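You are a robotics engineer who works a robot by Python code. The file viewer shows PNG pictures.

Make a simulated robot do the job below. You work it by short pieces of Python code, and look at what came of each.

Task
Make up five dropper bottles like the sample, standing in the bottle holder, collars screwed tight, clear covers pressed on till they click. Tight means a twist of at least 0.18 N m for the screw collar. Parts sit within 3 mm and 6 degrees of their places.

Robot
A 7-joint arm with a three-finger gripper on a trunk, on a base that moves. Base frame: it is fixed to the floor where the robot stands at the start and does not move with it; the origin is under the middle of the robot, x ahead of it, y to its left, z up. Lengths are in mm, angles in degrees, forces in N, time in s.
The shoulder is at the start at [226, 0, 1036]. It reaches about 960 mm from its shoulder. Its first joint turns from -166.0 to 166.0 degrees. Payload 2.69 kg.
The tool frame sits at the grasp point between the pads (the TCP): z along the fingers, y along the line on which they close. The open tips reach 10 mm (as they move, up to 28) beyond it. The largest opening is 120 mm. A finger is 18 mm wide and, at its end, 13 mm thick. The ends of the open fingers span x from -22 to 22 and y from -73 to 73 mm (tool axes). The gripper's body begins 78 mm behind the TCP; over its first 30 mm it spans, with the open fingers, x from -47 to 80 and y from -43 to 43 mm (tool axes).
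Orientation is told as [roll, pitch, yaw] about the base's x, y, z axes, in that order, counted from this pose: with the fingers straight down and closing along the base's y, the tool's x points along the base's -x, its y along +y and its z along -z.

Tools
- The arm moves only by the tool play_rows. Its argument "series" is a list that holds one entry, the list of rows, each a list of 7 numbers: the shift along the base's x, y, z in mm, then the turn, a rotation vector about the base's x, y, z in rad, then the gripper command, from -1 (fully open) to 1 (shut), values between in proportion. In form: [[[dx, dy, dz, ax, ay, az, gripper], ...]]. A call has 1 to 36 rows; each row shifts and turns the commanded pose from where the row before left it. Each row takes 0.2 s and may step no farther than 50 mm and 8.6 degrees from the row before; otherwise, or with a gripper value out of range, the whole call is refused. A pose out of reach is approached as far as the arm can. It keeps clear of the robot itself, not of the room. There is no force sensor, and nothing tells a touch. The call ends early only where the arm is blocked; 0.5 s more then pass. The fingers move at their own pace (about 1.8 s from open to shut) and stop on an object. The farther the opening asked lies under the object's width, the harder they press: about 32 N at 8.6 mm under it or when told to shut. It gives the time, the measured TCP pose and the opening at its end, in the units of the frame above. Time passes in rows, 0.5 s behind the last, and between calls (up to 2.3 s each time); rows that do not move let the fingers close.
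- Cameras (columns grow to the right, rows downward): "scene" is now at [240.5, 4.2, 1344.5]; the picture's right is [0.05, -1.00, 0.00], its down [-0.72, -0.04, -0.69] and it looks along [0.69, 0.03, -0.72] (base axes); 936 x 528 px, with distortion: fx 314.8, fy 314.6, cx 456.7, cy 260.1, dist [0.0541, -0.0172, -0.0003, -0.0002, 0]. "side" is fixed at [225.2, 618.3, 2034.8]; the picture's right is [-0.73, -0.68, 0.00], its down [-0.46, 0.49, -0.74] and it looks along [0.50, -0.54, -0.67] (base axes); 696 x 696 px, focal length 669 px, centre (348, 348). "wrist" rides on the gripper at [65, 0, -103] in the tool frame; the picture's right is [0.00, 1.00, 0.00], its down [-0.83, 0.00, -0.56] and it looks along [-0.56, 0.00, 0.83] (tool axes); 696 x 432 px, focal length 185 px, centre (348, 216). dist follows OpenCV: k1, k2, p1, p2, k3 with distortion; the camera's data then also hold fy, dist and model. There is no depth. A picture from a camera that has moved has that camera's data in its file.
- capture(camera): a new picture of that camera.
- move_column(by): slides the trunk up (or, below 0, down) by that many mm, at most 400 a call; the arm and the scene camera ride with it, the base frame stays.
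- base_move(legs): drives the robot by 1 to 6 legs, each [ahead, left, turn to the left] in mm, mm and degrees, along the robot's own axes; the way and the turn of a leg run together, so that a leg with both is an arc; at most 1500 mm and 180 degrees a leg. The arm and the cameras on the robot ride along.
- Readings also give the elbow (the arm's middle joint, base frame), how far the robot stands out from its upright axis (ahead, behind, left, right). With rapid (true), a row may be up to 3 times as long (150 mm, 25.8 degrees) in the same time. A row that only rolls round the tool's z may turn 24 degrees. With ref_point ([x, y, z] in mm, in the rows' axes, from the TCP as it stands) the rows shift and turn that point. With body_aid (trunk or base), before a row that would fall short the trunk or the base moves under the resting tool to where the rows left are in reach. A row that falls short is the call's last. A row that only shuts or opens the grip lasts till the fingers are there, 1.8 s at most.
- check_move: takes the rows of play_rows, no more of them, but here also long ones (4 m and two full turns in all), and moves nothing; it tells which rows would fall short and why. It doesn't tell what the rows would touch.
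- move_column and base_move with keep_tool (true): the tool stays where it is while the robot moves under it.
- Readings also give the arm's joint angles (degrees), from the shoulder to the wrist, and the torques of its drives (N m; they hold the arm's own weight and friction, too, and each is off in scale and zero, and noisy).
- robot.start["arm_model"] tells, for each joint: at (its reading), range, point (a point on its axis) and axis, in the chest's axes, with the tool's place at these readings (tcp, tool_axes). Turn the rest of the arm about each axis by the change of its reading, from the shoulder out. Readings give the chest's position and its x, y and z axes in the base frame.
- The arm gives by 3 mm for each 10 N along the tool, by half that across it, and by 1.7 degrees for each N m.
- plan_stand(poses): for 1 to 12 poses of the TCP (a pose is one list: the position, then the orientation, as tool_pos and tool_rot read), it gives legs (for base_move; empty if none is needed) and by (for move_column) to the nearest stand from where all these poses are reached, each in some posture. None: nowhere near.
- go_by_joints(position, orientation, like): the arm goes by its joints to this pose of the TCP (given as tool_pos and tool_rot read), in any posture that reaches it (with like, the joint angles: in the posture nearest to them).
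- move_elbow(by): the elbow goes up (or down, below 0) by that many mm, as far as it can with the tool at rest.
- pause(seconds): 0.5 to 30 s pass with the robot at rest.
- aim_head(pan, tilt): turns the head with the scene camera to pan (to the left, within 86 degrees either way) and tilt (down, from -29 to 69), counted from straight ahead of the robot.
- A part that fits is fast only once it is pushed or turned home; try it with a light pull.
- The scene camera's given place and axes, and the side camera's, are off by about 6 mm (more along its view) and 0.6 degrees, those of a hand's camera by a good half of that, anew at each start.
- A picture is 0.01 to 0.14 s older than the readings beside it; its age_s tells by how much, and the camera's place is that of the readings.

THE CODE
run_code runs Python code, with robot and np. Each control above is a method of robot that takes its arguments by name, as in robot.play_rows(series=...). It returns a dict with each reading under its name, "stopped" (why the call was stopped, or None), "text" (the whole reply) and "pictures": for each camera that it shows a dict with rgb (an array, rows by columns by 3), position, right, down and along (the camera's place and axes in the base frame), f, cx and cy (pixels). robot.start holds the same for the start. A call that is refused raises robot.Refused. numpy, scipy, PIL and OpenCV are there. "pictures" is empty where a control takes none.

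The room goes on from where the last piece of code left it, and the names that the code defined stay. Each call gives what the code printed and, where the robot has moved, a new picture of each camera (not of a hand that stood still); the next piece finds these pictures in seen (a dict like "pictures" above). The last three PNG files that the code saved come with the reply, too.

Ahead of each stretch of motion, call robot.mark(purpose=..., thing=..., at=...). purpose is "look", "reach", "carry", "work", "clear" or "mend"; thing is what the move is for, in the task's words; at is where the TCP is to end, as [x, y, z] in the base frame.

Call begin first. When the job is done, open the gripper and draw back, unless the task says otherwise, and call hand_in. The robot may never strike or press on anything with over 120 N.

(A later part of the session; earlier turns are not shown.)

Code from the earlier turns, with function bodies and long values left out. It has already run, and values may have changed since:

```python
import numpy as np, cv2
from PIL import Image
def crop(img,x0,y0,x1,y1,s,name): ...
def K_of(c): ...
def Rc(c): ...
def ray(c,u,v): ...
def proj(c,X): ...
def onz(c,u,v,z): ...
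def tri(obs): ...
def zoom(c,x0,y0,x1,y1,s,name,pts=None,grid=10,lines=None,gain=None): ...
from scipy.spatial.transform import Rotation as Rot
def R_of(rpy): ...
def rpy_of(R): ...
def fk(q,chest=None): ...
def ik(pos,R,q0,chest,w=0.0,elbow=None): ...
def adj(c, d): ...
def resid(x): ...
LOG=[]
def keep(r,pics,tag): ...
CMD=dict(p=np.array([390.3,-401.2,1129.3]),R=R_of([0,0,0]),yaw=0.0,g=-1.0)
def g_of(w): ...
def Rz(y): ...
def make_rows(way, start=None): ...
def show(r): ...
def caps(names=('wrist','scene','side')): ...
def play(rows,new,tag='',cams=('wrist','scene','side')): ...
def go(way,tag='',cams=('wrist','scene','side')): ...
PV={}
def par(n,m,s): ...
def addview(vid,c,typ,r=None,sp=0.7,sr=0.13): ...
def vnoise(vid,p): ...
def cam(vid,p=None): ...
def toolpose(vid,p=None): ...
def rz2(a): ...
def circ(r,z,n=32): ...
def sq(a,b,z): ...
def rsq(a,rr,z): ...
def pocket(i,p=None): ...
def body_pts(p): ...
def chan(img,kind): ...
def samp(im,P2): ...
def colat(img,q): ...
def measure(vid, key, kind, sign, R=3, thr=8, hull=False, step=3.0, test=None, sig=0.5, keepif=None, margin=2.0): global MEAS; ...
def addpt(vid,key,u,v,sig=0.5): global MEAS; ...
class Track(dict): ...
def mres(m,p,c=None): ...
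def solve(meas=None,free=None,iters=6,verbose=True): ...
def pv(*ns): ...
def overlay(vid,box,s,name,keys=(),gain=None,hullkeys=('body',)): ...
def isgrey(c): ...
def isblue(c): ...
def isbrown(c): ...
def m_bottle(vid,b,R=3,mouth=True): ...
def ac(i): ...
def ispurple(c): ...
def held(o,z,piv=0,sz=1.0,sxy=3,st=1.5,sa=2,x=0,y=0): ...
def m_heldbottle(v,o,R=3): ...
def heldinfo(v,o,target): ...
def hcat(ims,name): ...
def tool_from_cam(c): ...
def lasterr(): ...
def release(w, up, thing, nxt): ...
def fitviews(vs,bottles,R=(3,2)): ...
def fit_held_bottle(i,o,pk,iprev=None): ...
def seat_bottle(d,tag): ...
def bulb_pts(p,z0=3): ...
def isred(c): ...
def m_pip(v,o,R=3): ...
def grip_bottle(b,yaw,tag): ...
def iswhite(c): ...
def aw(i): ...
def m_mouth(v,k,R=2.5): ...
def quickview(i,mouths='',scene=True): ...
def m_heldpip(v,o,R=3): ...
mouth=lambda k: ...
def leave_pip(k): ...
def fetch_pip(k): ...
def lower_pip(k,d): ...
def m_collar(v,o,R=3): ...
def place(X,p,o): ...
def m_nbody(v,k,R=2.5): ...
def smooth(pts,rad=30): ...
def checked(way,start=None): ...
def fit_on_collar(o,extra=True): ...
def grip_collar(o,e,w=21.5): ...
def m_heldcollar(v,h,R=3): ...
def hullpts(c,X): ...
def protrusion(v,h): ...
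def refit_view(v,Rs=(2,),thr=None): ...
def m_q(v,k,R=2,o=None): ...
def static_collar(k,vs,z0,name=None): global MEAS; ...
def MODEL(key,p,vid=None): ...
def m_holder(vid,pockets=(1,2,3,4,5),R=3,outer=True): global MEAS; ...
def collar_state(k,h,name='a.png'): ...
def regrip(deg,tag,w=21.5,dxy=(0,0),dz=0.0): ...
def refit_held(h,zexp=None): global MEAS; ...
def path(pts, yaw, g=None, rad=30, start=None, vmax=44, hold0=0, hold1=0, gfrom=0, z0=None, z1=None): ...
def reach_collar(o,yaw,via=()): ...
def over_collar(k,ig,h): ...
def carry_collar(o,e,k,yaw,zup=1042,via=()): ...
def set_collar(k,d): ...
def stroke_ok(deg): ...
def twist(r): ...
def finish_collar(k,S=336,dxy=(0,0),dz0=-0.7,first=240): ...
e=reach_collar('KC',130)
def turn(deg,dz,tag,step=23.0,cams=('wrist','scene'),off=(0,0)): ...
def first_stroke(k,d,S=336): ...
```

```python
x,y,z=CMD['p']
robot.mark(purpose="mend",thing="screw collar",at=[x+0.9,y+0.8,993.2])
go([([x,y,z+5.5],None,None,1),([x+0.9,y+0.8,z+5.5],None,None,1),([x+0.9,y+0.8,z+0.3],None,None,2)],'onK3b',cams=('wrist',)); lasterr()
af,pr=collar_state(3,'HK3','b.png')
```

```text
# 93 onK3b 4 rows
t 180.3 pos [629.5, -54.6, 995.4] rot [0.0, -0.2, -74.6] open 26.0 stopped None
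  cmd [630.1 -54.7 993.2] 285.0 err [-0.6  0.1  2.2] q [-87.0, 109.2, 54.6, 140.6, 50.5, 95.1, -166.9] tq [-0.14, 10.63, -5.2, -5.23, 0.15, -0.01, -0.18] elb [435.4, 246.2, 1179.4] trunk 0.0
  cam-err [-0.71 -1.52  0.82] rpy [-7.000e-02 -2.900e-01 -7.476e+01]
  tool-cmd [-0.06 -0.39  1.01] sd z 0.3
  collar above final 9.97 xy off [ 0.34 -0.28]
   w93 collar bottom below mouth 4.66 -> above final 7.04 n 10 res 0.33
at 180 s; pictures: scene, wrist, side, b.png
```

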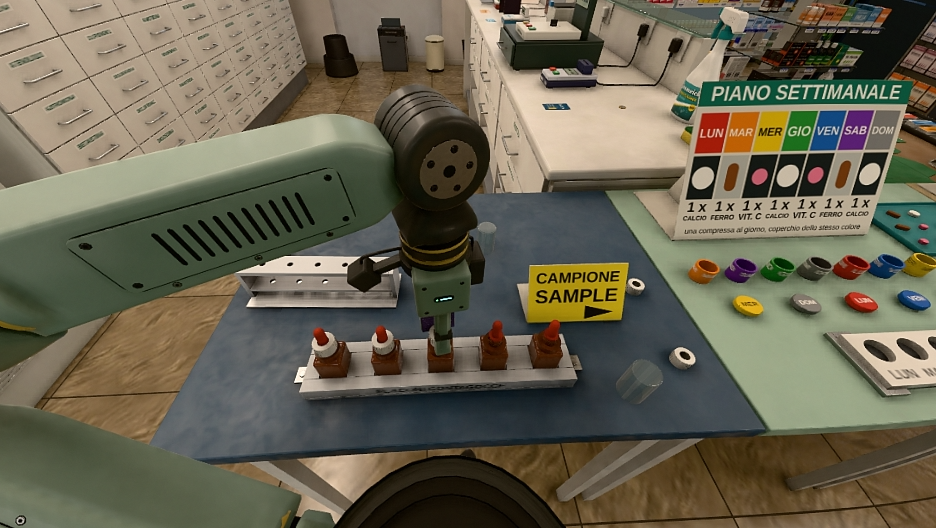

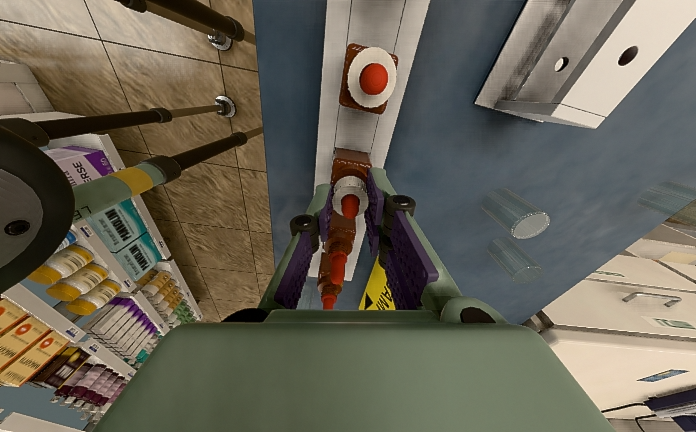

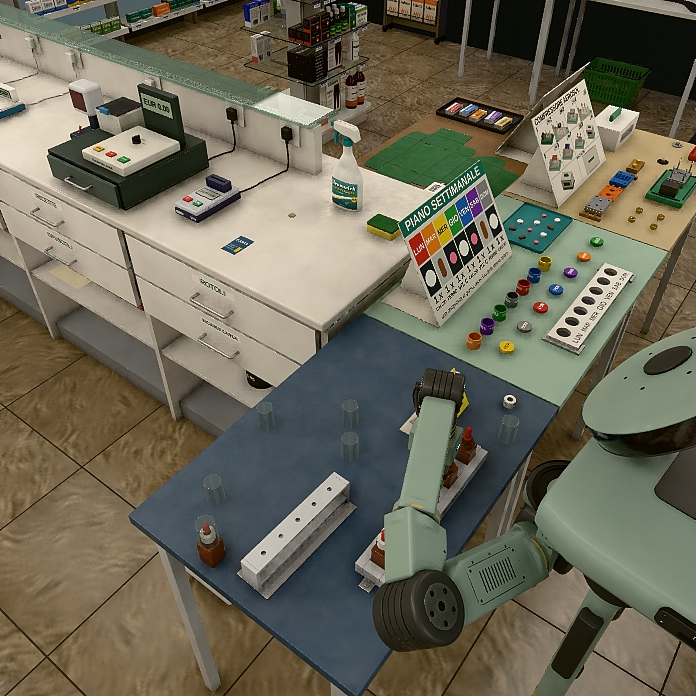

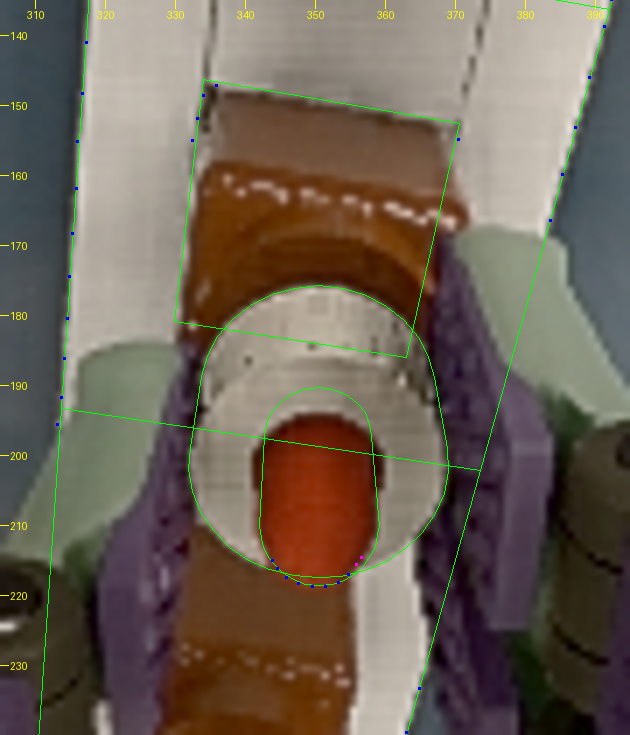

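```python
def finish_collar(k,S=336,first=300):
    h=f'HK{k}'
    pc=pocket(k)[:2]*0.5+np.array([PV[f'N{k}x'],PV[f'N{k}y']])*0.5-np.array([0,0.5]); dxy=np.clip(pc-CMD['p'][:2],-1.2,1.2)
    r=regrip(S,f'regripK{k}a',w=17,dxy=tuple(dxy),dz=-0.6); assert r['stopped'] is None and 23<r['opening']<29
    refit_held(h,-31.0)
    r=turn(S,-3.4,f'turnK{k}b',cams=('wrist',),off=(0.5*PV[h+'x'],0.5*PV[h+'y'])); assert r['stopped'] is None
    print('   twist',round(twist(r),2)); assert twist(r)<0.25
    dxy=np.clip(pc-CMD['p'][:2],-1.2,1.2)
    r=regrip(S,f'regripK{k}b',w=17,dxy=tuple(dxy)); assert r['stopped'] is None and 23<r['opening']<29
    refit_held(h,-31.0); off=(0.5*PV[h+'x'],0.5*PV[h+'y'])
    r=turn(first,-2.9,f'turnK{k}c',cams=('wrist',),off=off); tot=first; print('   twist',round(twist(r),2),'at',2*S+tot)
    while twist(r)<0.39 and tot<S-1 and r['stopped'] is None:
        s_=min(18,S-tot); r=turn(s_,0,f'turnK{k}d',cams=('wrist',)); tot+=s_; print('   twist',round(twist(r),2),'at',2*S+tot)
    collar_state(k,h); return r
def stroke1(k,pr,S=336):
    robot.mark(purpose="work",thing="screw collar",at=list(CMD['p']-[0,0,8]))
    assert stroke_ok(S)
    h=f'HK{k}'; r=turn(S,-2.3,f'turnK{k}a',off=(0.7*PV[h+'x'],0.7*PV[h+'y'])); af2,pr2=collar_state(k,h,'b.png'); print('  sank',pr-pr2); assert 1.8<pr-pr2<5
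stroke1(3,pr)
r=finish_collar(3)
```

```text
stroke 336 every row is in reach
# 94 turnK3a 15 rows
t 183.7 pos [630.2, -55.0, 992.0] rot [-0.3, -0.2, -50.6] open 26.0 stopped None
  cmd [630.5 -54.7 990.9] -51.0 err [-0.3 -0.3  1.1] q [-77.6, 97.0, 51.6, 140.7, 54.3, 107.0, 159.7] tq [-0.2, 12.15, -5.57, -4.3, 0.22, 0.29, -0.16] elb [493.4, 255.4, 1101.9] trunk 0.0
  cam-err [-0.55 -0.45  1.35] rpy [ -0.3   -0.22 -50.6 ]
  tool-cmd [-0.35  0.06  0.54] sd z 0.26
  collar above final 7.21 xy off [-0.18  0.13]
   w94 collar bottom below mouth 7.81 -> above final 3.89 n 10 res 0.37
  sank 3.147766350172489
# 95 regripK3a 17 rows
t 188.7 pos [629.0, -54.6, 990.9] rot [0.1, 0.0, -74.6] open 26.0 stopped None
  cmd [629.9 -54.4 990.3] 285.0 err [-0.9 -0.2  0.6] q [-89.1, 111.6, 55.6, 141.2, 50.2, 92.4, -165.1] tq [-0.01, 10.49, -6.2, -6.19, 0.02, 0.16, -0.09] elb [424.6, 241.4, 1185.6] trunk 0.0
  cam-err [-1.36 -0.35 -0.71] rpy [  0.09  -0.09 -74.53]
HK3x=0.42(0.31)  HK3y=0.56(0.13)  HK3z=-31.08(0.62)
# 96 turnK3b 15 rows
t 192.3 pos [629.7, -54.8, 987.9] rot [-0.4, 0.2, -50.6] open 26.0 stopped None
  cmd [629.9 -54.5 986.9] -51.0 err [-0.2 -0.3  1. ] q [-78.1, 96.9, 52.6, 141.3, 55.0, 106.4, 159.9] tq [-0.45, 12.02, -6.23, -5.05, 0.42, -0.03, -0.11] elb [487.7, 258.4, 1102.0] trunk 0.0
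  cam-err [-0.11  0.42 -0.51] rpy [ -0.23   0.09 -50.67]
   twist 0.04
# 97 regripK3b 17 rows
t 197.0 pos [630.0, -54.6, 987.4] rot [0.1, 0.1, -74.6] open 26.0 stopped None
  cmd [629.9 -54.4 986.9] 285.0 err [ 0.1 -0.2  0.5] q [-88.7, 111.4, 56.0, 141.4, 50.7, 92.3, -165.4] tq [-0.2, 10.45, -5.99, -5.64, 0.03, 0.14, -0.12] elb [428.6, 241.4, 1186.5] trunk 0.0
  cam-err [-0.    0.12  0.78] rpy [ 1.000e-02  9.000e-02 -7.453e+01]
HK3x=0.12(0.31)  HK3y=0.40(0.13)  HK3z=-31.00(0.63)
# 98 turnK3c 14 rows
t 200.3 pos [630.1, -56.0, 985.4] rot [-0.2, 0.1, -14.3] open 26.0 stopped None
  cmd [630.  -54.6 984. ] -15.0 err [ 0.1 -1.4  1.4] q [-82.3, 102.5, 54.6, 141.5, 53.8, 100.5, 127.7] tq [0.5, 11.31, -6.91, -5.23, 0.06, -0.04, 0.12] elb [462.7, 258.7, 1134.3] trunk 0.0
  cam-err [-0.19 -0.51  1.03] rpy [ -0.24   0.14 -14.37]
   twist 0.27 at 972
# 99 turnK3d 1 rows
t 200.9 pos [630.0, -56.0, 985.5] rot [-0.3, 0.2, -32.4] open 26.0 stopped None
  cmd [630.  -54.6 984. ] -33.0 err [-0.  -1.4  1.5] q [-81.5, 101.4, 54.1, 141.4, 53.9, 101.7, 144.9] tq [-0.21, 11.87, -6.01, -5.37, 0.35, 0.16, 0.23] elb [467.6, 258.9, 1126.1] trunk 0.0
  cam-err [-0.62  0.07  0.04] rpy [ -0.35   0.13 -32.17]
   twist 0.38 at 990
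# 100 turnK3d 1 rows
t 201.5 pos [629.9, -55.7, 985.6] rot [-0.3, -0.2, -50.0] open 25.5 stopped None
  cmd [630.  -54.6 984. ] -51.0 err [-0.1 -1.1  1.6] q [-78.8, 97.1, 52.9, 141.7, 55.2, 105.6, 159.9] tq [-0.37, 12.51, -5.99, -4.22, 0.05, 0.78, 0.24] elb [486.1, 255.8, 1101.5] trunk 0.0
  cam-err [-0.56 -0.23  2.22] rpy [ -0.19  -0.29 -50.  ]
   twist 0.39 at 1008
  tool-cmd [-0.25  0.23  0.69] sd z 0.24
  collar above final 1.06 xy off [ 0.15 -0.84]
   w100 collar bottom below mouth 13.21 -> above final -1.51 n 10 res 0.34
at 202 s; pictures: scene, wrist, side, b.png, a.png
```

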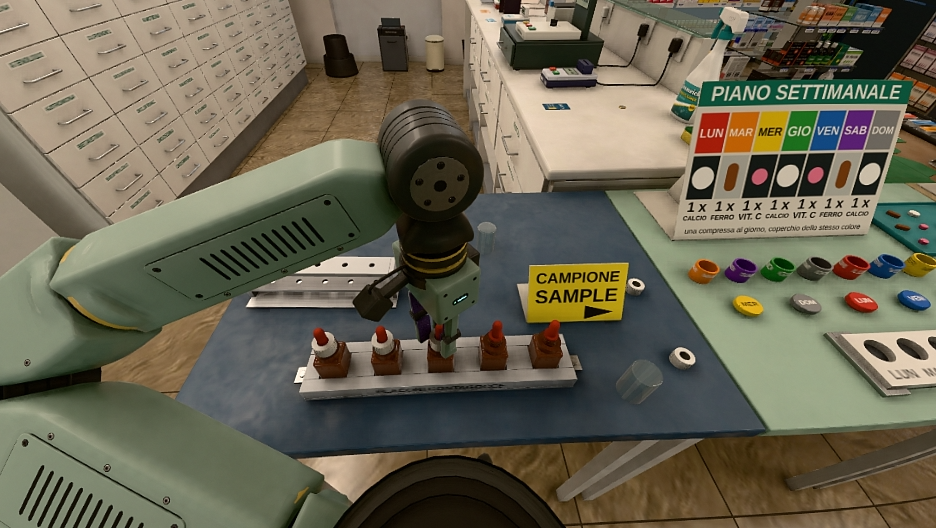

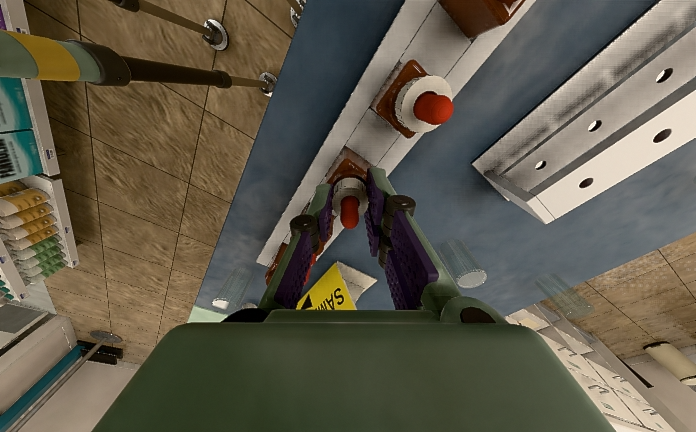

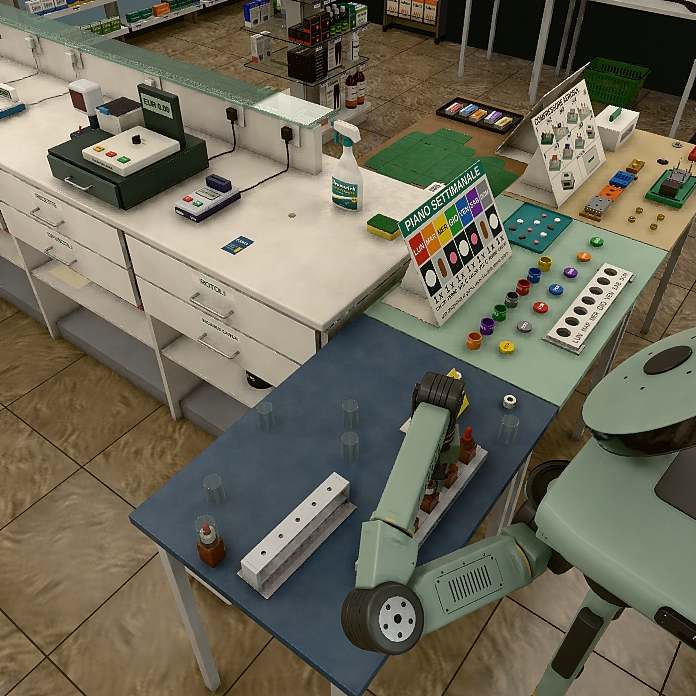

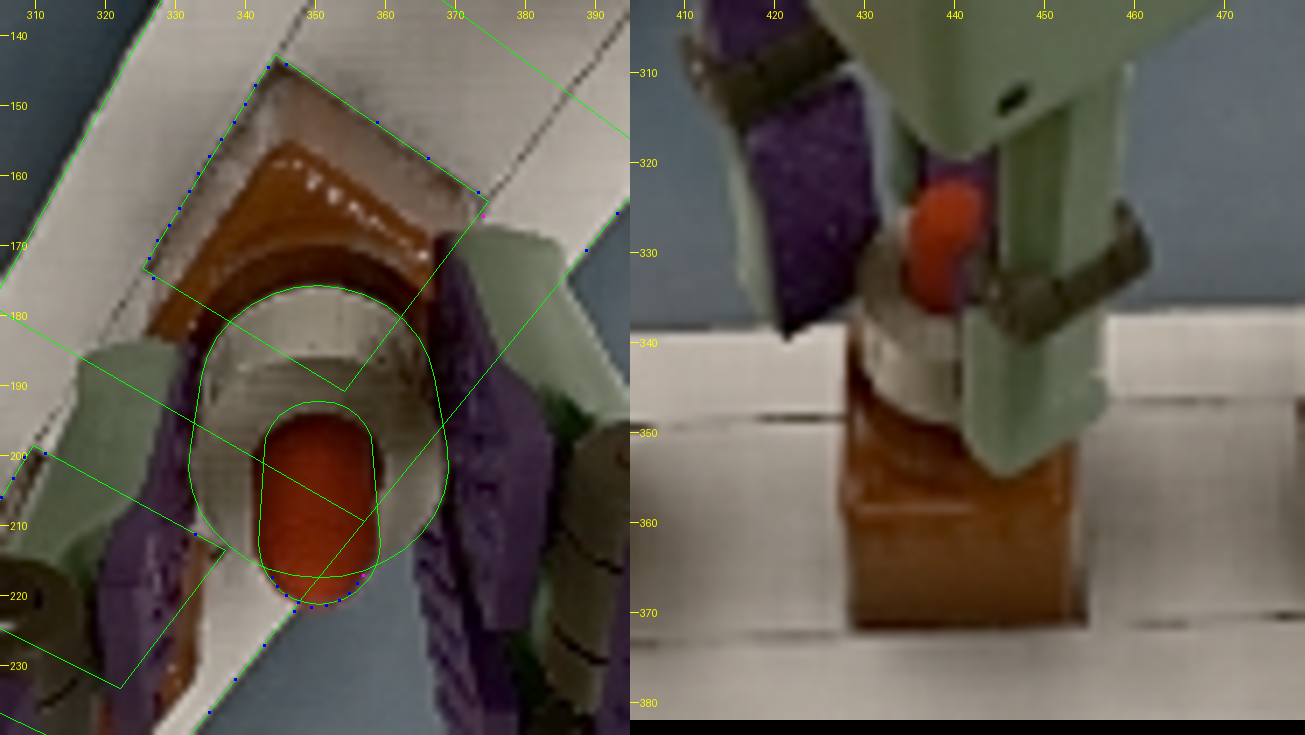

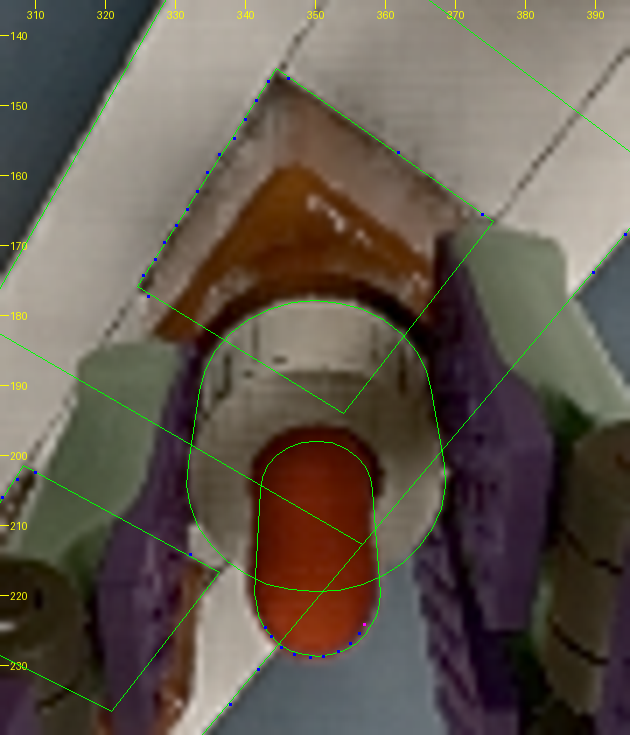

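```python
BIAS=np.array([0.2,1.2,-0.3])
e=reach_collar('KD',96,via=[[665,-110,1040]])
```

```text
# 101 relKD 3 rows
t 203.2 pos [628.9, -54.2, 1030.2] rot [0.0, 0.1, -50.7] open 44.2 stopped None
  cmd [ 630.   -54.6 1030. ] -51.0 err [-1.1  0.4  0.2] q [-77.7, 101.3, 47.1, 136.5, 49.3, 108.5, 160.5] tq [-0.58, 11.5, -5.55, -5.32, 0.04, 0.14, -0.13] elb [490.5, 250.1, 1130.8] trunk 0.0
  cam-err [-1.33  0.41 -0.88] rpy [ 9.000e-02 -2.000e-02 -5.063e+01]
20 rows: every row is in reach
# 102 aboveKD 20 rows
t 207.6 pos [805.7, -396.9, 938.2] rot [0.0, 0.1, 96.4] open 44.2 stopped None
  cmd [ 805.8 -395.5  938. ] 96.0 err [-0.1 -1.4  0.2] q [-13.0, 110.0, 87.7, 95.4, 69.9, 90.2, 0.8] tq [-0.42, 17.25, -9.66, -3.57, -0.08, 0.2, -0.1] elb [727.4, -40.8, 1160.0] trunk 0.0
  cam-err [ 1.03 -0.37 -0.63] rpy [-3.000e-02  3.000e-02  9.647e+01]
  tool-cmd [ 0.49  1.34 -0.22]
at 208 s; pictures: scene, wrist, side, a.png
```

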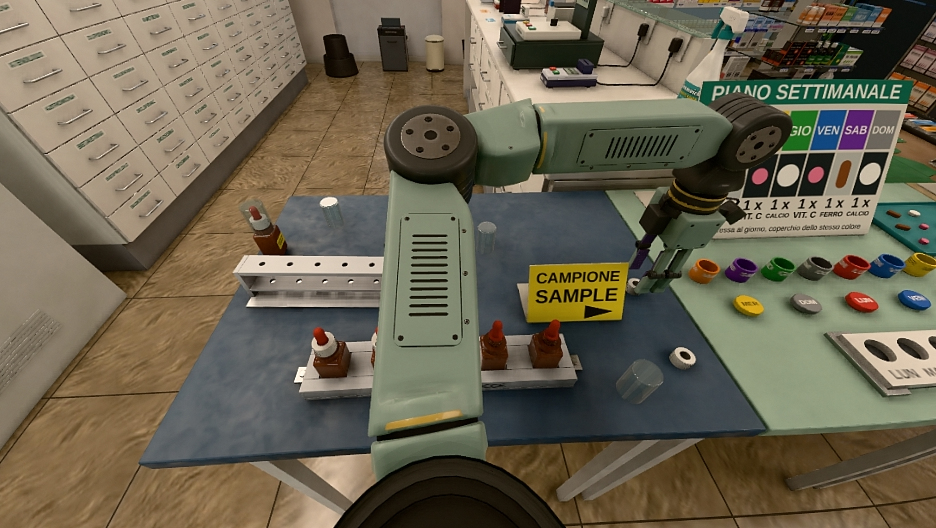

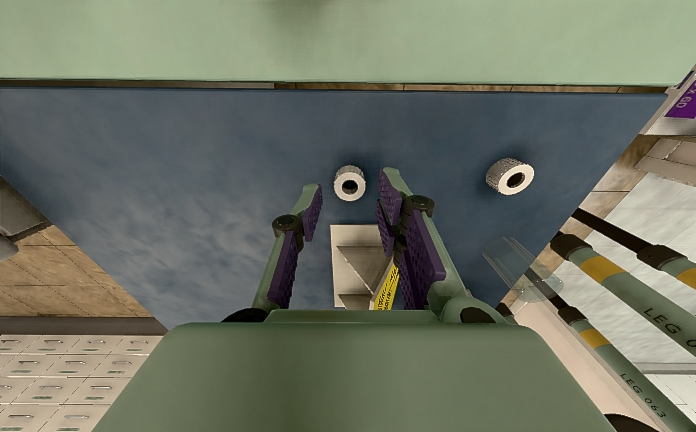

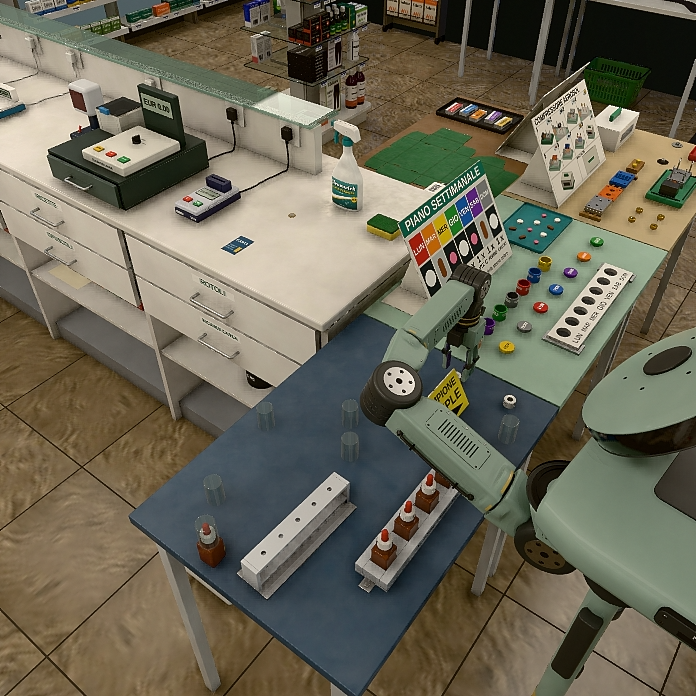

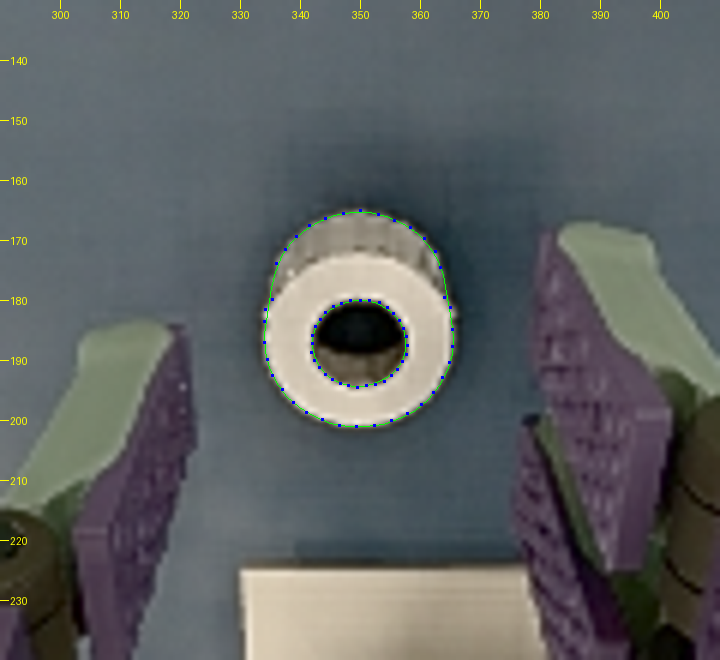

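```python
def carry_collar(o,e,k,yaw,zup=1042,via=(),z0=75):
    kx,ky=grip_collar(o,e,w=17); ig=len(LOG)-1
    px,py=PV[f'N{k}x']-0.4,PV[f'N{k}y']-1.2
    robot.mark(purpose="carry",thing="screw collar",at=[px,py,992])
    u=np.array([px-kx,py-ky]); u/=np.linalg.norm(u)
    way=path([[kx,ky,1022]]+(list(via) or [[kx+45*u[0],ky+45*u[1],zup]])+[[px-25*u[0],py-25*u[1],zup],[px,py,1032]],yaw,None,rad=20,z0=z0,z1=10)
    assert checked(way)
    go(way,f'overK{k}'); lasterr()
    return over_collar(k,ig,f'HK{k}')
d=carry_collar('KD',e,4,270,z0=100)
```

```text
# 103 gripKD 3 rows
t 209.2 pos [805.2, -396.3, 910.4] rot [0.0, 0.1, 96.4] open 26.1 stopped None
  cmd [ 805.5 -395.6  910.9] 96.0 err [-0.3 -0.7 -0.5] q [-13.0, 108.1, 89.8, 97.1, 72.0, 87.9, -0.1] tq [0.12, 17.59, -9.87, -3.17, -0.11, 0.13, -0.13] elb [732.8, -42.1, 1147.5] trunk 0.0
  cam-err [-0.66  0.24  0.11] rpy [1.000e-01 3.000e-02 9.632e+01]
25 rows: every row is in reach
# 104 overK4 25 rows
t 214.7 pos [637.9, -127.4, 1032.7] rot [0.1, 0.1, -89.5] open 26.1 stopped None
  cmd [ 637.7 -129.4 1032. ] 270.0 err [0.2 2.  0.7] q [-71.3, 114.7, 51.8, 135.0, 46.1, 96.0, -165.1] tq [-0.13, 10.65, -5.83, -6.37, 0.02, 0.14, -0.11] elb [518.3, 206.1, 1206.0] trunk 0.0
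  cam-err [-0.61  1.81 -0.6 ] rpy [  0.13   0.18 -89.53]
HK4x=-0.13(0.24)  HK4y=0.25(0.12)  HK4z=-31.13(0.42)  HK4u=-0.02(0.74)  HK4v=-0.33(0.58)
  tool-cmd [ 0.32  2.11 -0.4 ]
w104_0=0.93(0.18)  w104_1=0.31(0.24)  w104_2=0.20(0.36)
base [ 638.33 -127.09 1000.47] tilt dx,dy deg [-0.14  0.15] yaw -89.54 target-base [ -0.25  -1.1  -35.93]
at 215 s; pictures: scene, wrist, side, a.png
```

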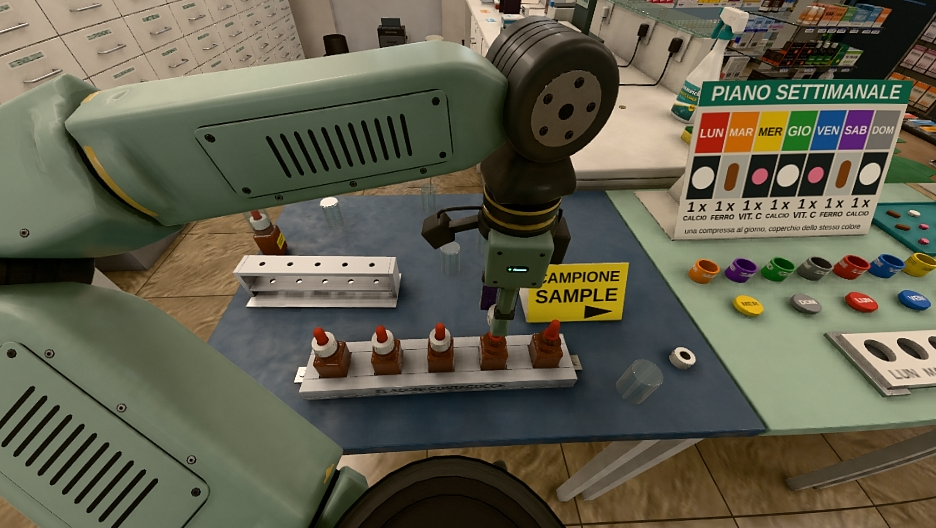

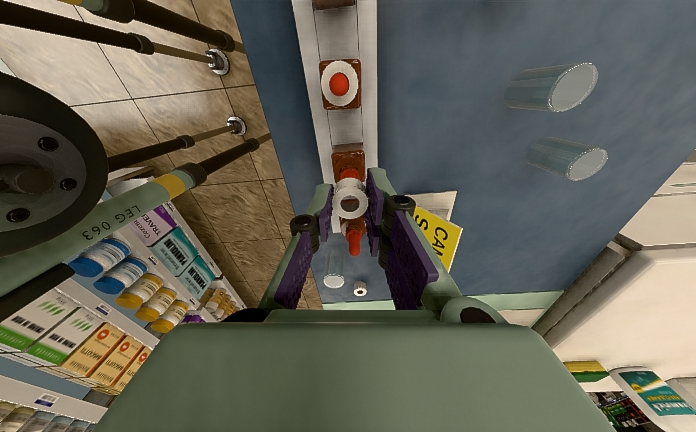

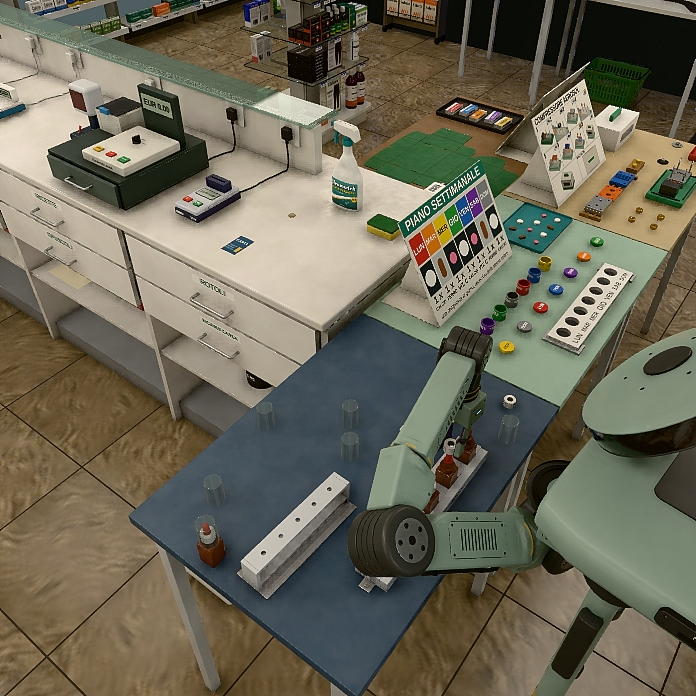

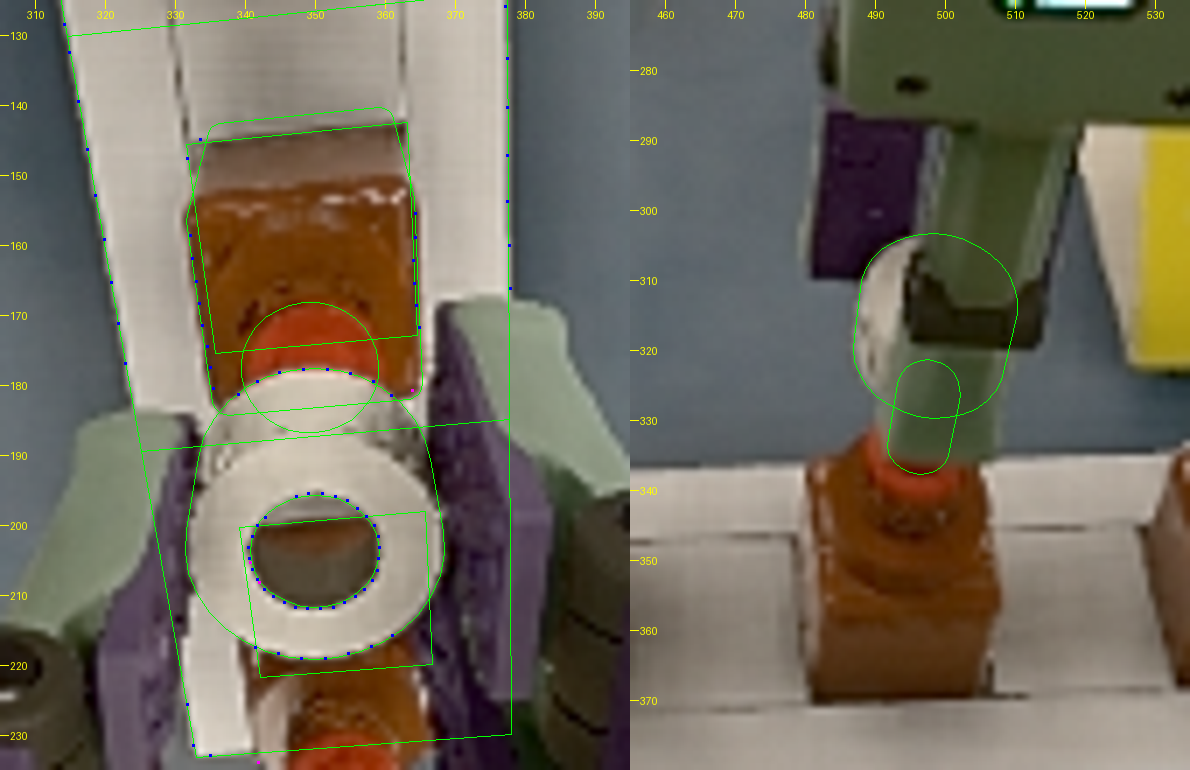

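```python
def set_collar(k,d):
    h=f'HK{k}'
    x,y,z=CMD['p']+[d[0],d[1],0]; za=z+d[2]+5
    go([([x,y,z-10],None,None,1),([x,y,za+6],None,None,1),([x,y,za],None,None,1)],f'nearK{k}',cams=('wrist',)); lasterr()
    af,pr=collar_state(k,h,'b.png'); A=MODEL(('axis',h),PV,f'w{len(LOG)-1}')[0]; dd=np.clip(mouth(k)[:2]-A[:2],-1.2,1.2)*0.9
    zc=za-(af-10.0)-1.5
    go([([x+dd[0],y+dd[1],za-1.5],None,None,1),([x+dd[0],y+dd[1],zc],None,None,2)],f'onK{k}',cams=('wrist',)); lasterr()
    return collar_state(k,h,'b.png')
af,pr=set_collar(4,[-0.15,-0.7,-35.93])
assert 8<af<11.2
stroke1(4,pr)
```

```text
# 105 nearK4 3 rows
t 215.5 pos [637.7, -128.7, 1002.0] rot [0.1, 0.2, -89.5] open 26.1 stopped None
  cmd [ 637.5 -130.1 1001.1] 270.0 err [0.2 1.4 0.9] q [-71.3, 113.8, 55.6, 138.5, 49.2, 92.5, -165.9] tq [-0.6, 9.69, -6.39, -6.49, 0.06, 0.07, -0.12] elb [518.0, 208.6, 1198.1] trunk 0.0
  cam-err [ 0.48 -0.25  0.07] rpy [ -0.     0.14 -89.46]
  tool-cmd [0.27 0.92 0.12] sd z 0.34
  collar above final 17.42 xy off [-0.03 -0.8 ]
   w105 collar bottom below mouth -4.49 -> above final 16.19 n 10 res 0.28
# 106 onK4 3 rows
t 216.5 pos [635.7, -127.8, 994.5] rot [0.2, 0.1, -89.6] open 26.1 stopped None
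  cmd [ 637.6 -129.4  992.1] 270.0 err [-1.9  1.6  2.4] q [-71.5, 113.4, 56.5, 139.5, 50.1, 91.6, -166.0] tq [0.1, 10.81, -5.23, -5.96, -0.04, 0.05, -0.2] elb [519.8, 214.2, 1196.7] trunk 0.0
  cam-err [-1.54  1.37  0.93] rpy [  0.1    0.11 -89.6 ]
  tool-cmd [-0.8   1.33  1.3 ] sd z 0.32
  collar above final 9.68 xy off [-1.01  0.3 ]
   w106 collar bottom below mouth 3.7 -> above final 8.0 n 10 res 0.36
  stroke 336 every row is in reach
# 107 turnK4a 15 rows
t 220.0 pos [638.1, -129.3, 991.9] rot [-0.3, -0.1, -65.5] open 26.1 stopped None
  cmd [ 637.6 -129.4  989.8] -66.0 err [0.5 0.1 2.1] q [-61.9, 99.5, 54.0, 139.8, 55.4, 104.2, 160.2] tq [-0.42, 12.05, -5.39, -3.88, 0.04, 0.18, -0.08] elb [576.4, 213.1, 1117.8] trunk 0.0
  cam-err [-0.23  0.74  0.32] rpy [-9.000e-02 -6.000e-02 -6.566e+01]
  tool-cmd [-0.08  0.89  0.44] sd z 0.27
  collar above final 6.52 xy off [-0.38 -0.23]
   w107 collar bottom below mouth 7.15 -> above final 4.55 n 10 res 0.19
  sank 3.449855468797356
at 220 s; pictures: scene, wrist, side, b.png
```

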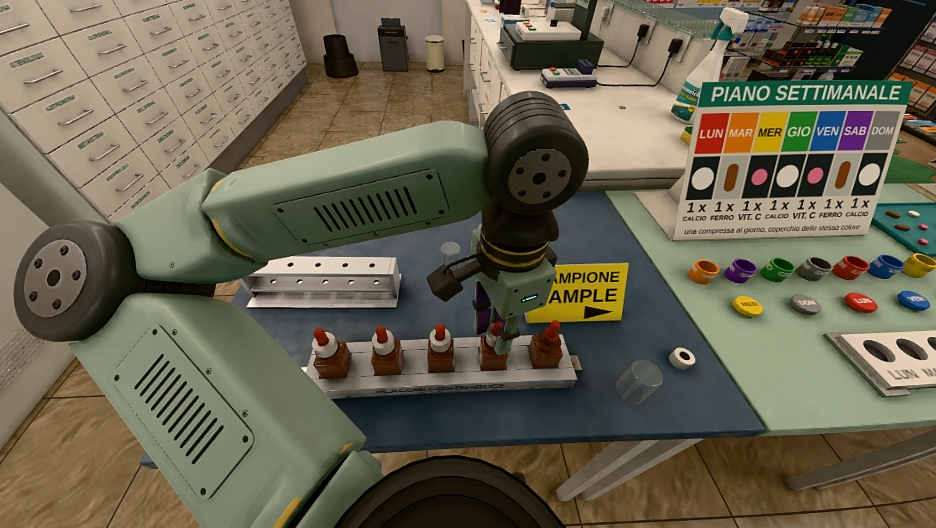

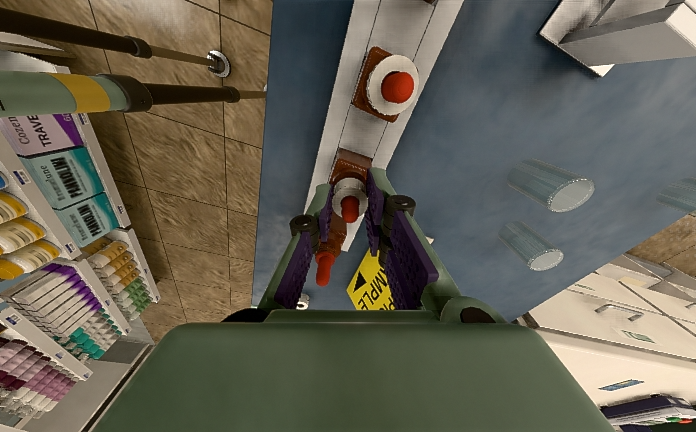

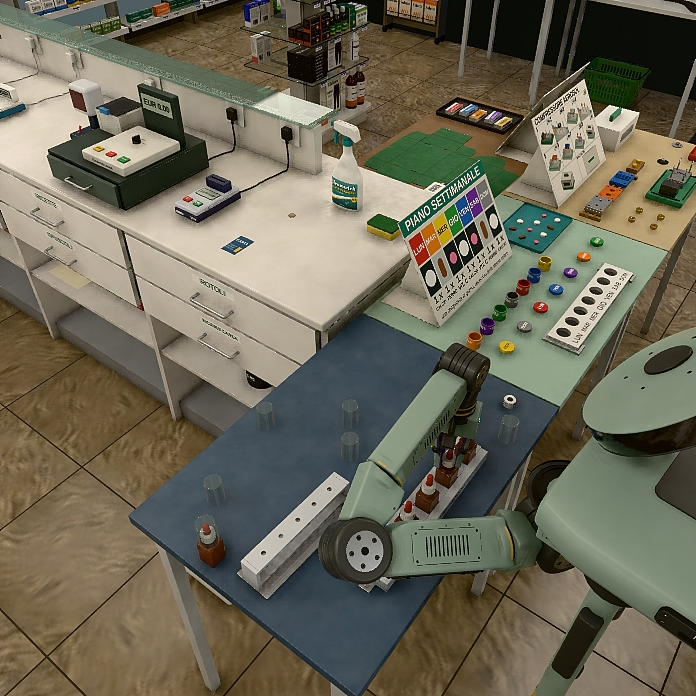

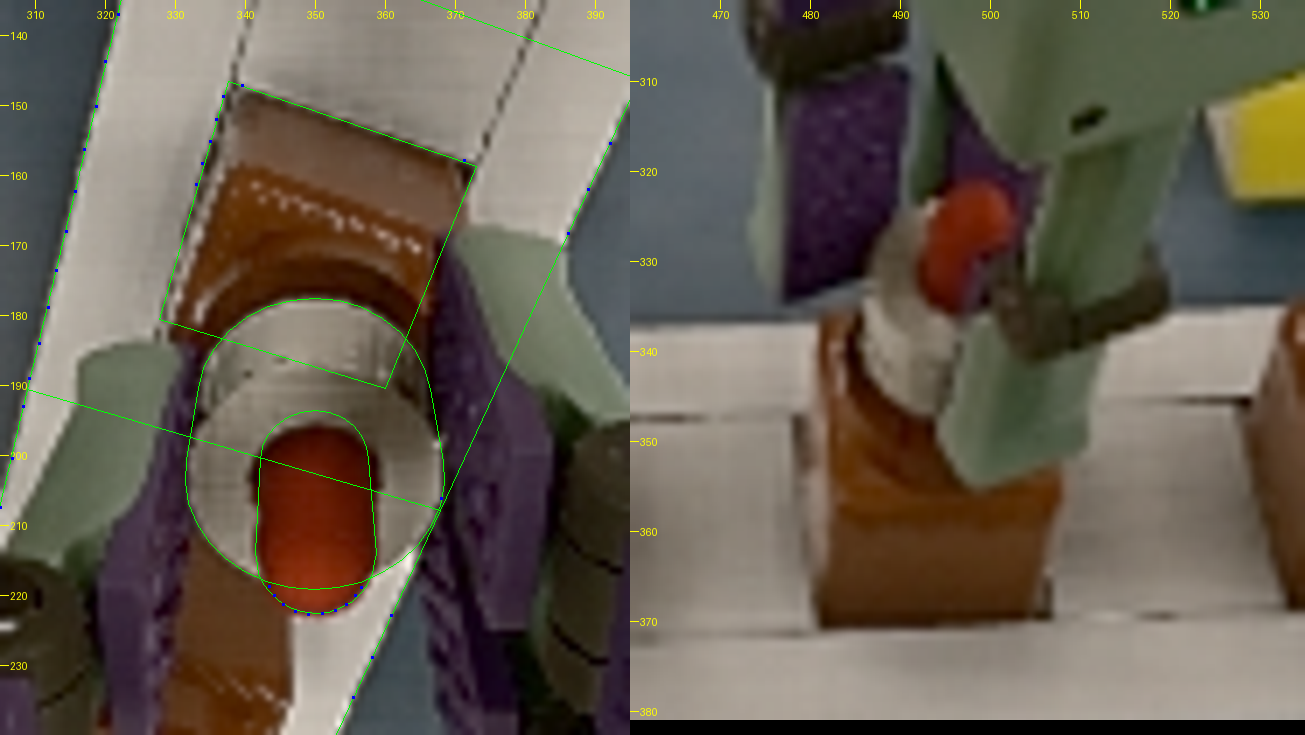

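```python
def finish_collar(k,S=336,first=318):
    h=f'HK{k}'
    pc=pocket(k)[:2]*0.5+np.array([PV[f'N{k}x'],PV[f'N{k}y']])*0.5-np.array([0,0.8]); dxy=np.clip(pc-CMD['p'][:2],-1.2,1.2)
    r=regrip(S,f'regripK{k}a',w=17,dxy=tuple(dxy),dz=float(np.clip(990.3-CMD['p'][2],-1,1))); assert r['stopped'] is None and 23<r['opening']<29
    refit_held(h,-31.0)
    r=turn(S,-3.3,f'turnK{k}b',cams=('wrist',),off=(0.5*PV[h+'x'],0.5*PV[h+'y'])); assert r['stopped'] is None
    print('   twist',round(twist(r),2)); assert twist(r)<0.25
    dxy=np.clip(pc-CMD['p'][:2],-1.2,1.2)
    r=regrip(S,f'regripK{k}b',w=17,dxy=tuple(dxy)); assert r['stopped'] is None and 23<r['opening']<29
    refit_held(h,-31.0); off=(0.5*PV[h+'x'],0.5*PV[h+'y'])
    r=turn(first,-2.8,f'turnK{k}c',cams=('wrist',),off=off); tot=first; print('   twist',round(twist(r),2),'at',2*S+tot)
    while twist(r)<0.36 and tot<S-1 and r['stopped'] is None:
        s_=min(18,S-tot); r=turn(s_,0,f'turnK{k}d',cams=('wrist',)); tot+=s_; print('   twist',round(twist(r),2),'at',2*S+tot)
    collar_state(k,h,'b.png'); return r
r=finish_collar(4)
if twist(r)>=0.33:
    e=reach_collar('KE',96,via=[[642,-170,1040]])
```

```text
# 108 regripK4a 17 rows
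t 224.5 pos [638.5, -127.7, 989.8] rot [0.0, 0.1, -89.4] open 26.1 stopped None
  cmd [ 638.  -129.3  990.3] 270.0 err [ 0.5  1.6 -0.5] q [-73.3, 116.4, 57.6, 139.4, 49.1, 88.7, -163.9] tq [-0.44, 9.43, -5.93, -6.18, 0.04, 0.18, -0.1] elb [508.0, 208.5, 1212.0] trunk 0.0
  cam-err [-0.16  0.07 -0.37] rpy [ 4.000e-02  1.500e-01 -8.936e+01]
HK4x=-0.41(0.30)  HK4y=0.43(0.13)  HK4z=-31.22(0.63)
# 109 turnK4b 15 rows
t 228.0 pos [638.4, -129.7, 987.2] rot [-0.2, -0.2, -65.6] open 26.1 stopped None
  cmd [ 638.1 -129.4  987. ] -66.0 err [ 0.3 -0.3  0.2] q [-62.4, 99.9, 54.4, 139.8, 55.4, 103.5, 160.6] tq [-0.4, 12.6, -5.87, -4.6, 0.27, 0.69, -0.13] elb [580.7, 213.1, 1118.6] trunk 0.0
  cam-err [-0.92 -0.17  0.19] rpy [ -0.34  -0.25 -65.54]
   twist 0.02
# 110 regripK4b 17 rows
t 233.0 pos [638.2, -129.6, 987.2] rot [0.1, 0.3, -89.3] open 26.1 stopped None
  cmd [ 638.  -129.3  987. ] 270.0 err [ 0.2 -0.3  0.2] q [-73.3, 116.0, 57.9, 140.0, 49.8, 88.5, -164.2] tq [-0.14, 10.12, -5.93, -5.7, 0.01, 0.16, -0.15] elb [511.6, 211.0, 1210.8] trunk 0.0
  cam-err [-0.19  0.3  -0.09] rpy [  0.2    0.16 -89.46]
HK4x=0.01(0.31)  HK4y=0.65(0.13)  HK4z=-31.27(0.65)
# 111 turnK4c 14 rows
t 236.4 pos [637.8, -129.5, 985.5] rot [-0.2, -0.1, -47.0] open 26.1 stopped None
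  cmd [ 638.  -129.5  984.2] -48.0 err [-0.2  0.   1.3] q [-63.3, 101.3, 54.9, 140.0, 55.2, 102.0, 143.0] tq [0.18, 11.53, -6.79, -4.89, 0.07, 0.28, 0.15] elb [572.9, 214.9, 1124.1] trunk 0.0
  cam-err [-0.53 -1.12  0.26] rpy [ -0.15  -0.31 -47.  ]
   twist 0.3 at 990
# 112 turnK4d 1 rows
t 237.1 pos [637.9, -129.4, 985.4] rot [-0.4, 0.0, -65.4] open 26.1 stopped None
  cmd [ 638.  -129.5  984.2] -66.0 err [-0.1  0.1  1.2] q [-60.3, 96.8, 54.2, 140.2, 56.7, 106.1, 158.5] tq [-0.51, 12.64, -6.25, -4.9, 1.02, 0.56, 0.13] elb [592.8, 211.2, 1100.0] trunk 0.0
  cam-err [-0.9  -0.05  1.  ] rpy [ -0.34  -0.09 -65.33]
   twist 0.28 at 1008
  tool-cmd [0.1  0.95 0.71] sd z 0.28
  collar above final 0.99 xy off [ 0.51 -0.23]
   w112 collar bottom below mouth 13.99 -> above final -2.29 n 11 res 0.39
at 237 s; pictures: scene, wrist, side, b.png
```

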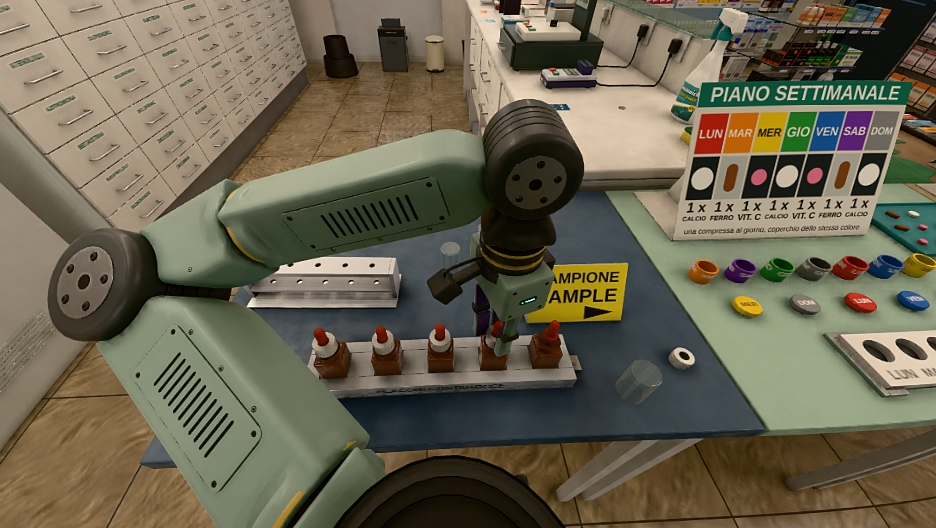

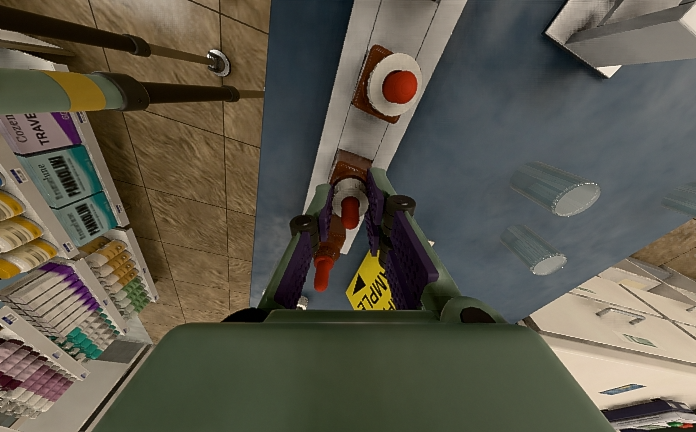

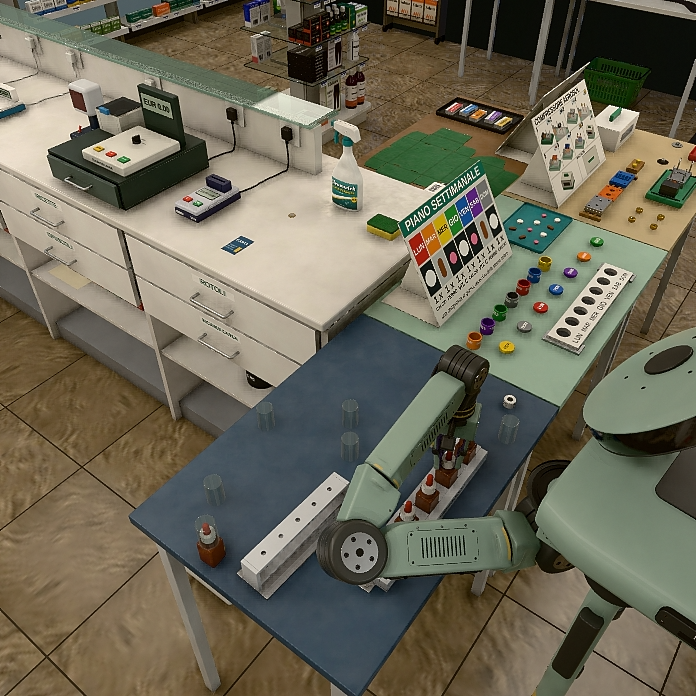

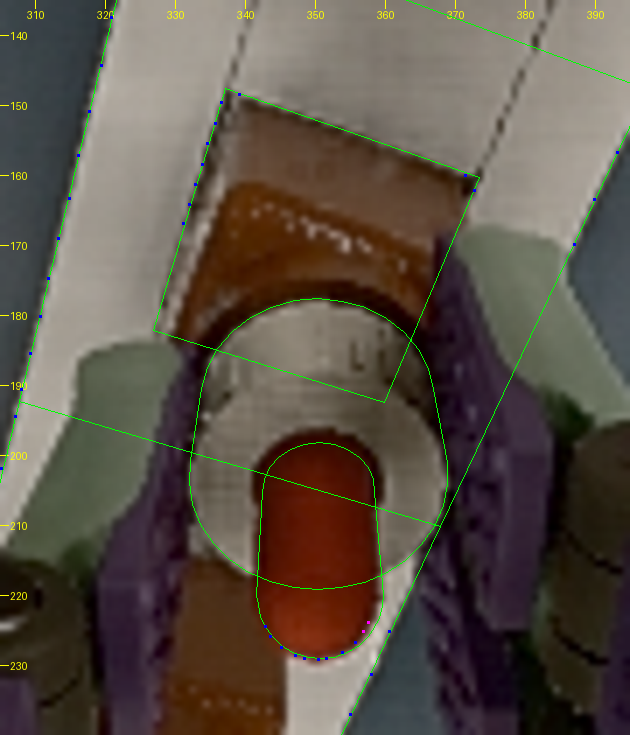

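```python
rows_=[]
for ids in((110,111,112),(97,98,99,100),(83,84,85,86,87)):
    ims=[zoom(LOG[i]['pics']['wrist'],330,174,370,200,7,None,gain=1.0,grid=0) for i in ids]
    o=Image.new('RGB',(280*5,182)); [o.paste(im,(280*j,0)) for j,im in enumerate(ims)]; rows_.append(o)
o=Image.new('RGB',(1400,182*3)); [o.paste(im,(0,182*j)) for j,im in enumerate(rows_)]; o.save('a.png')
for i in (70,71,72,73,74,83,84,85,86,87,97,98,99,100,110,111,112):
    tR=tool_from_cam(LOG[i]['pics']['wrist'])[1]; dy=Rot.from_matrix(tR@LOG[i]['cmd'][1].T).as_rotvec()[2]
    print(i,LOG[i]['tag'],round(twist(LOG[i]['r']),2),'lag',round(np.degrees(dy),2),LOG[i]['r']['opening'])
```

```text
70 turnK1d -0.01 lag 0.25 25.8
71 turnK1d 0.15 lag 0.42 25.8
72 turnK1e 0.16 lag 0.56 25.8
73 regripK1c -0.03 lag 0.22 26.5
74 turnK1f 0.45 lag 1.09 26.0
83 regripK2b 0.06 lag 0.41 25.9
84 turnK2c 0.15 lag 0.77 25.9
85 turnK2d 0.17 lag 0.38 25.9
86 turnK2d 0.37 lag 0.88 25.9
87 turnK2e 0.44 lag 1.06 25.9
97 regripK3b 0.03 lag 0.47 26.0
98 turnK3c 0.27 lag 0.63 26.0
99 turnK3d 0.38 lag 0.83 26.0
100 turnK3d 0.39 lag 1.0 25.5
110 regripK4b 0.0 lag 0.54 26.1
111 turnK4c 0.3 lag 1.0 26.1
112 turnK4d 0.28 lag 0.67 26.1
at 237 s; pictures: a.png
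```

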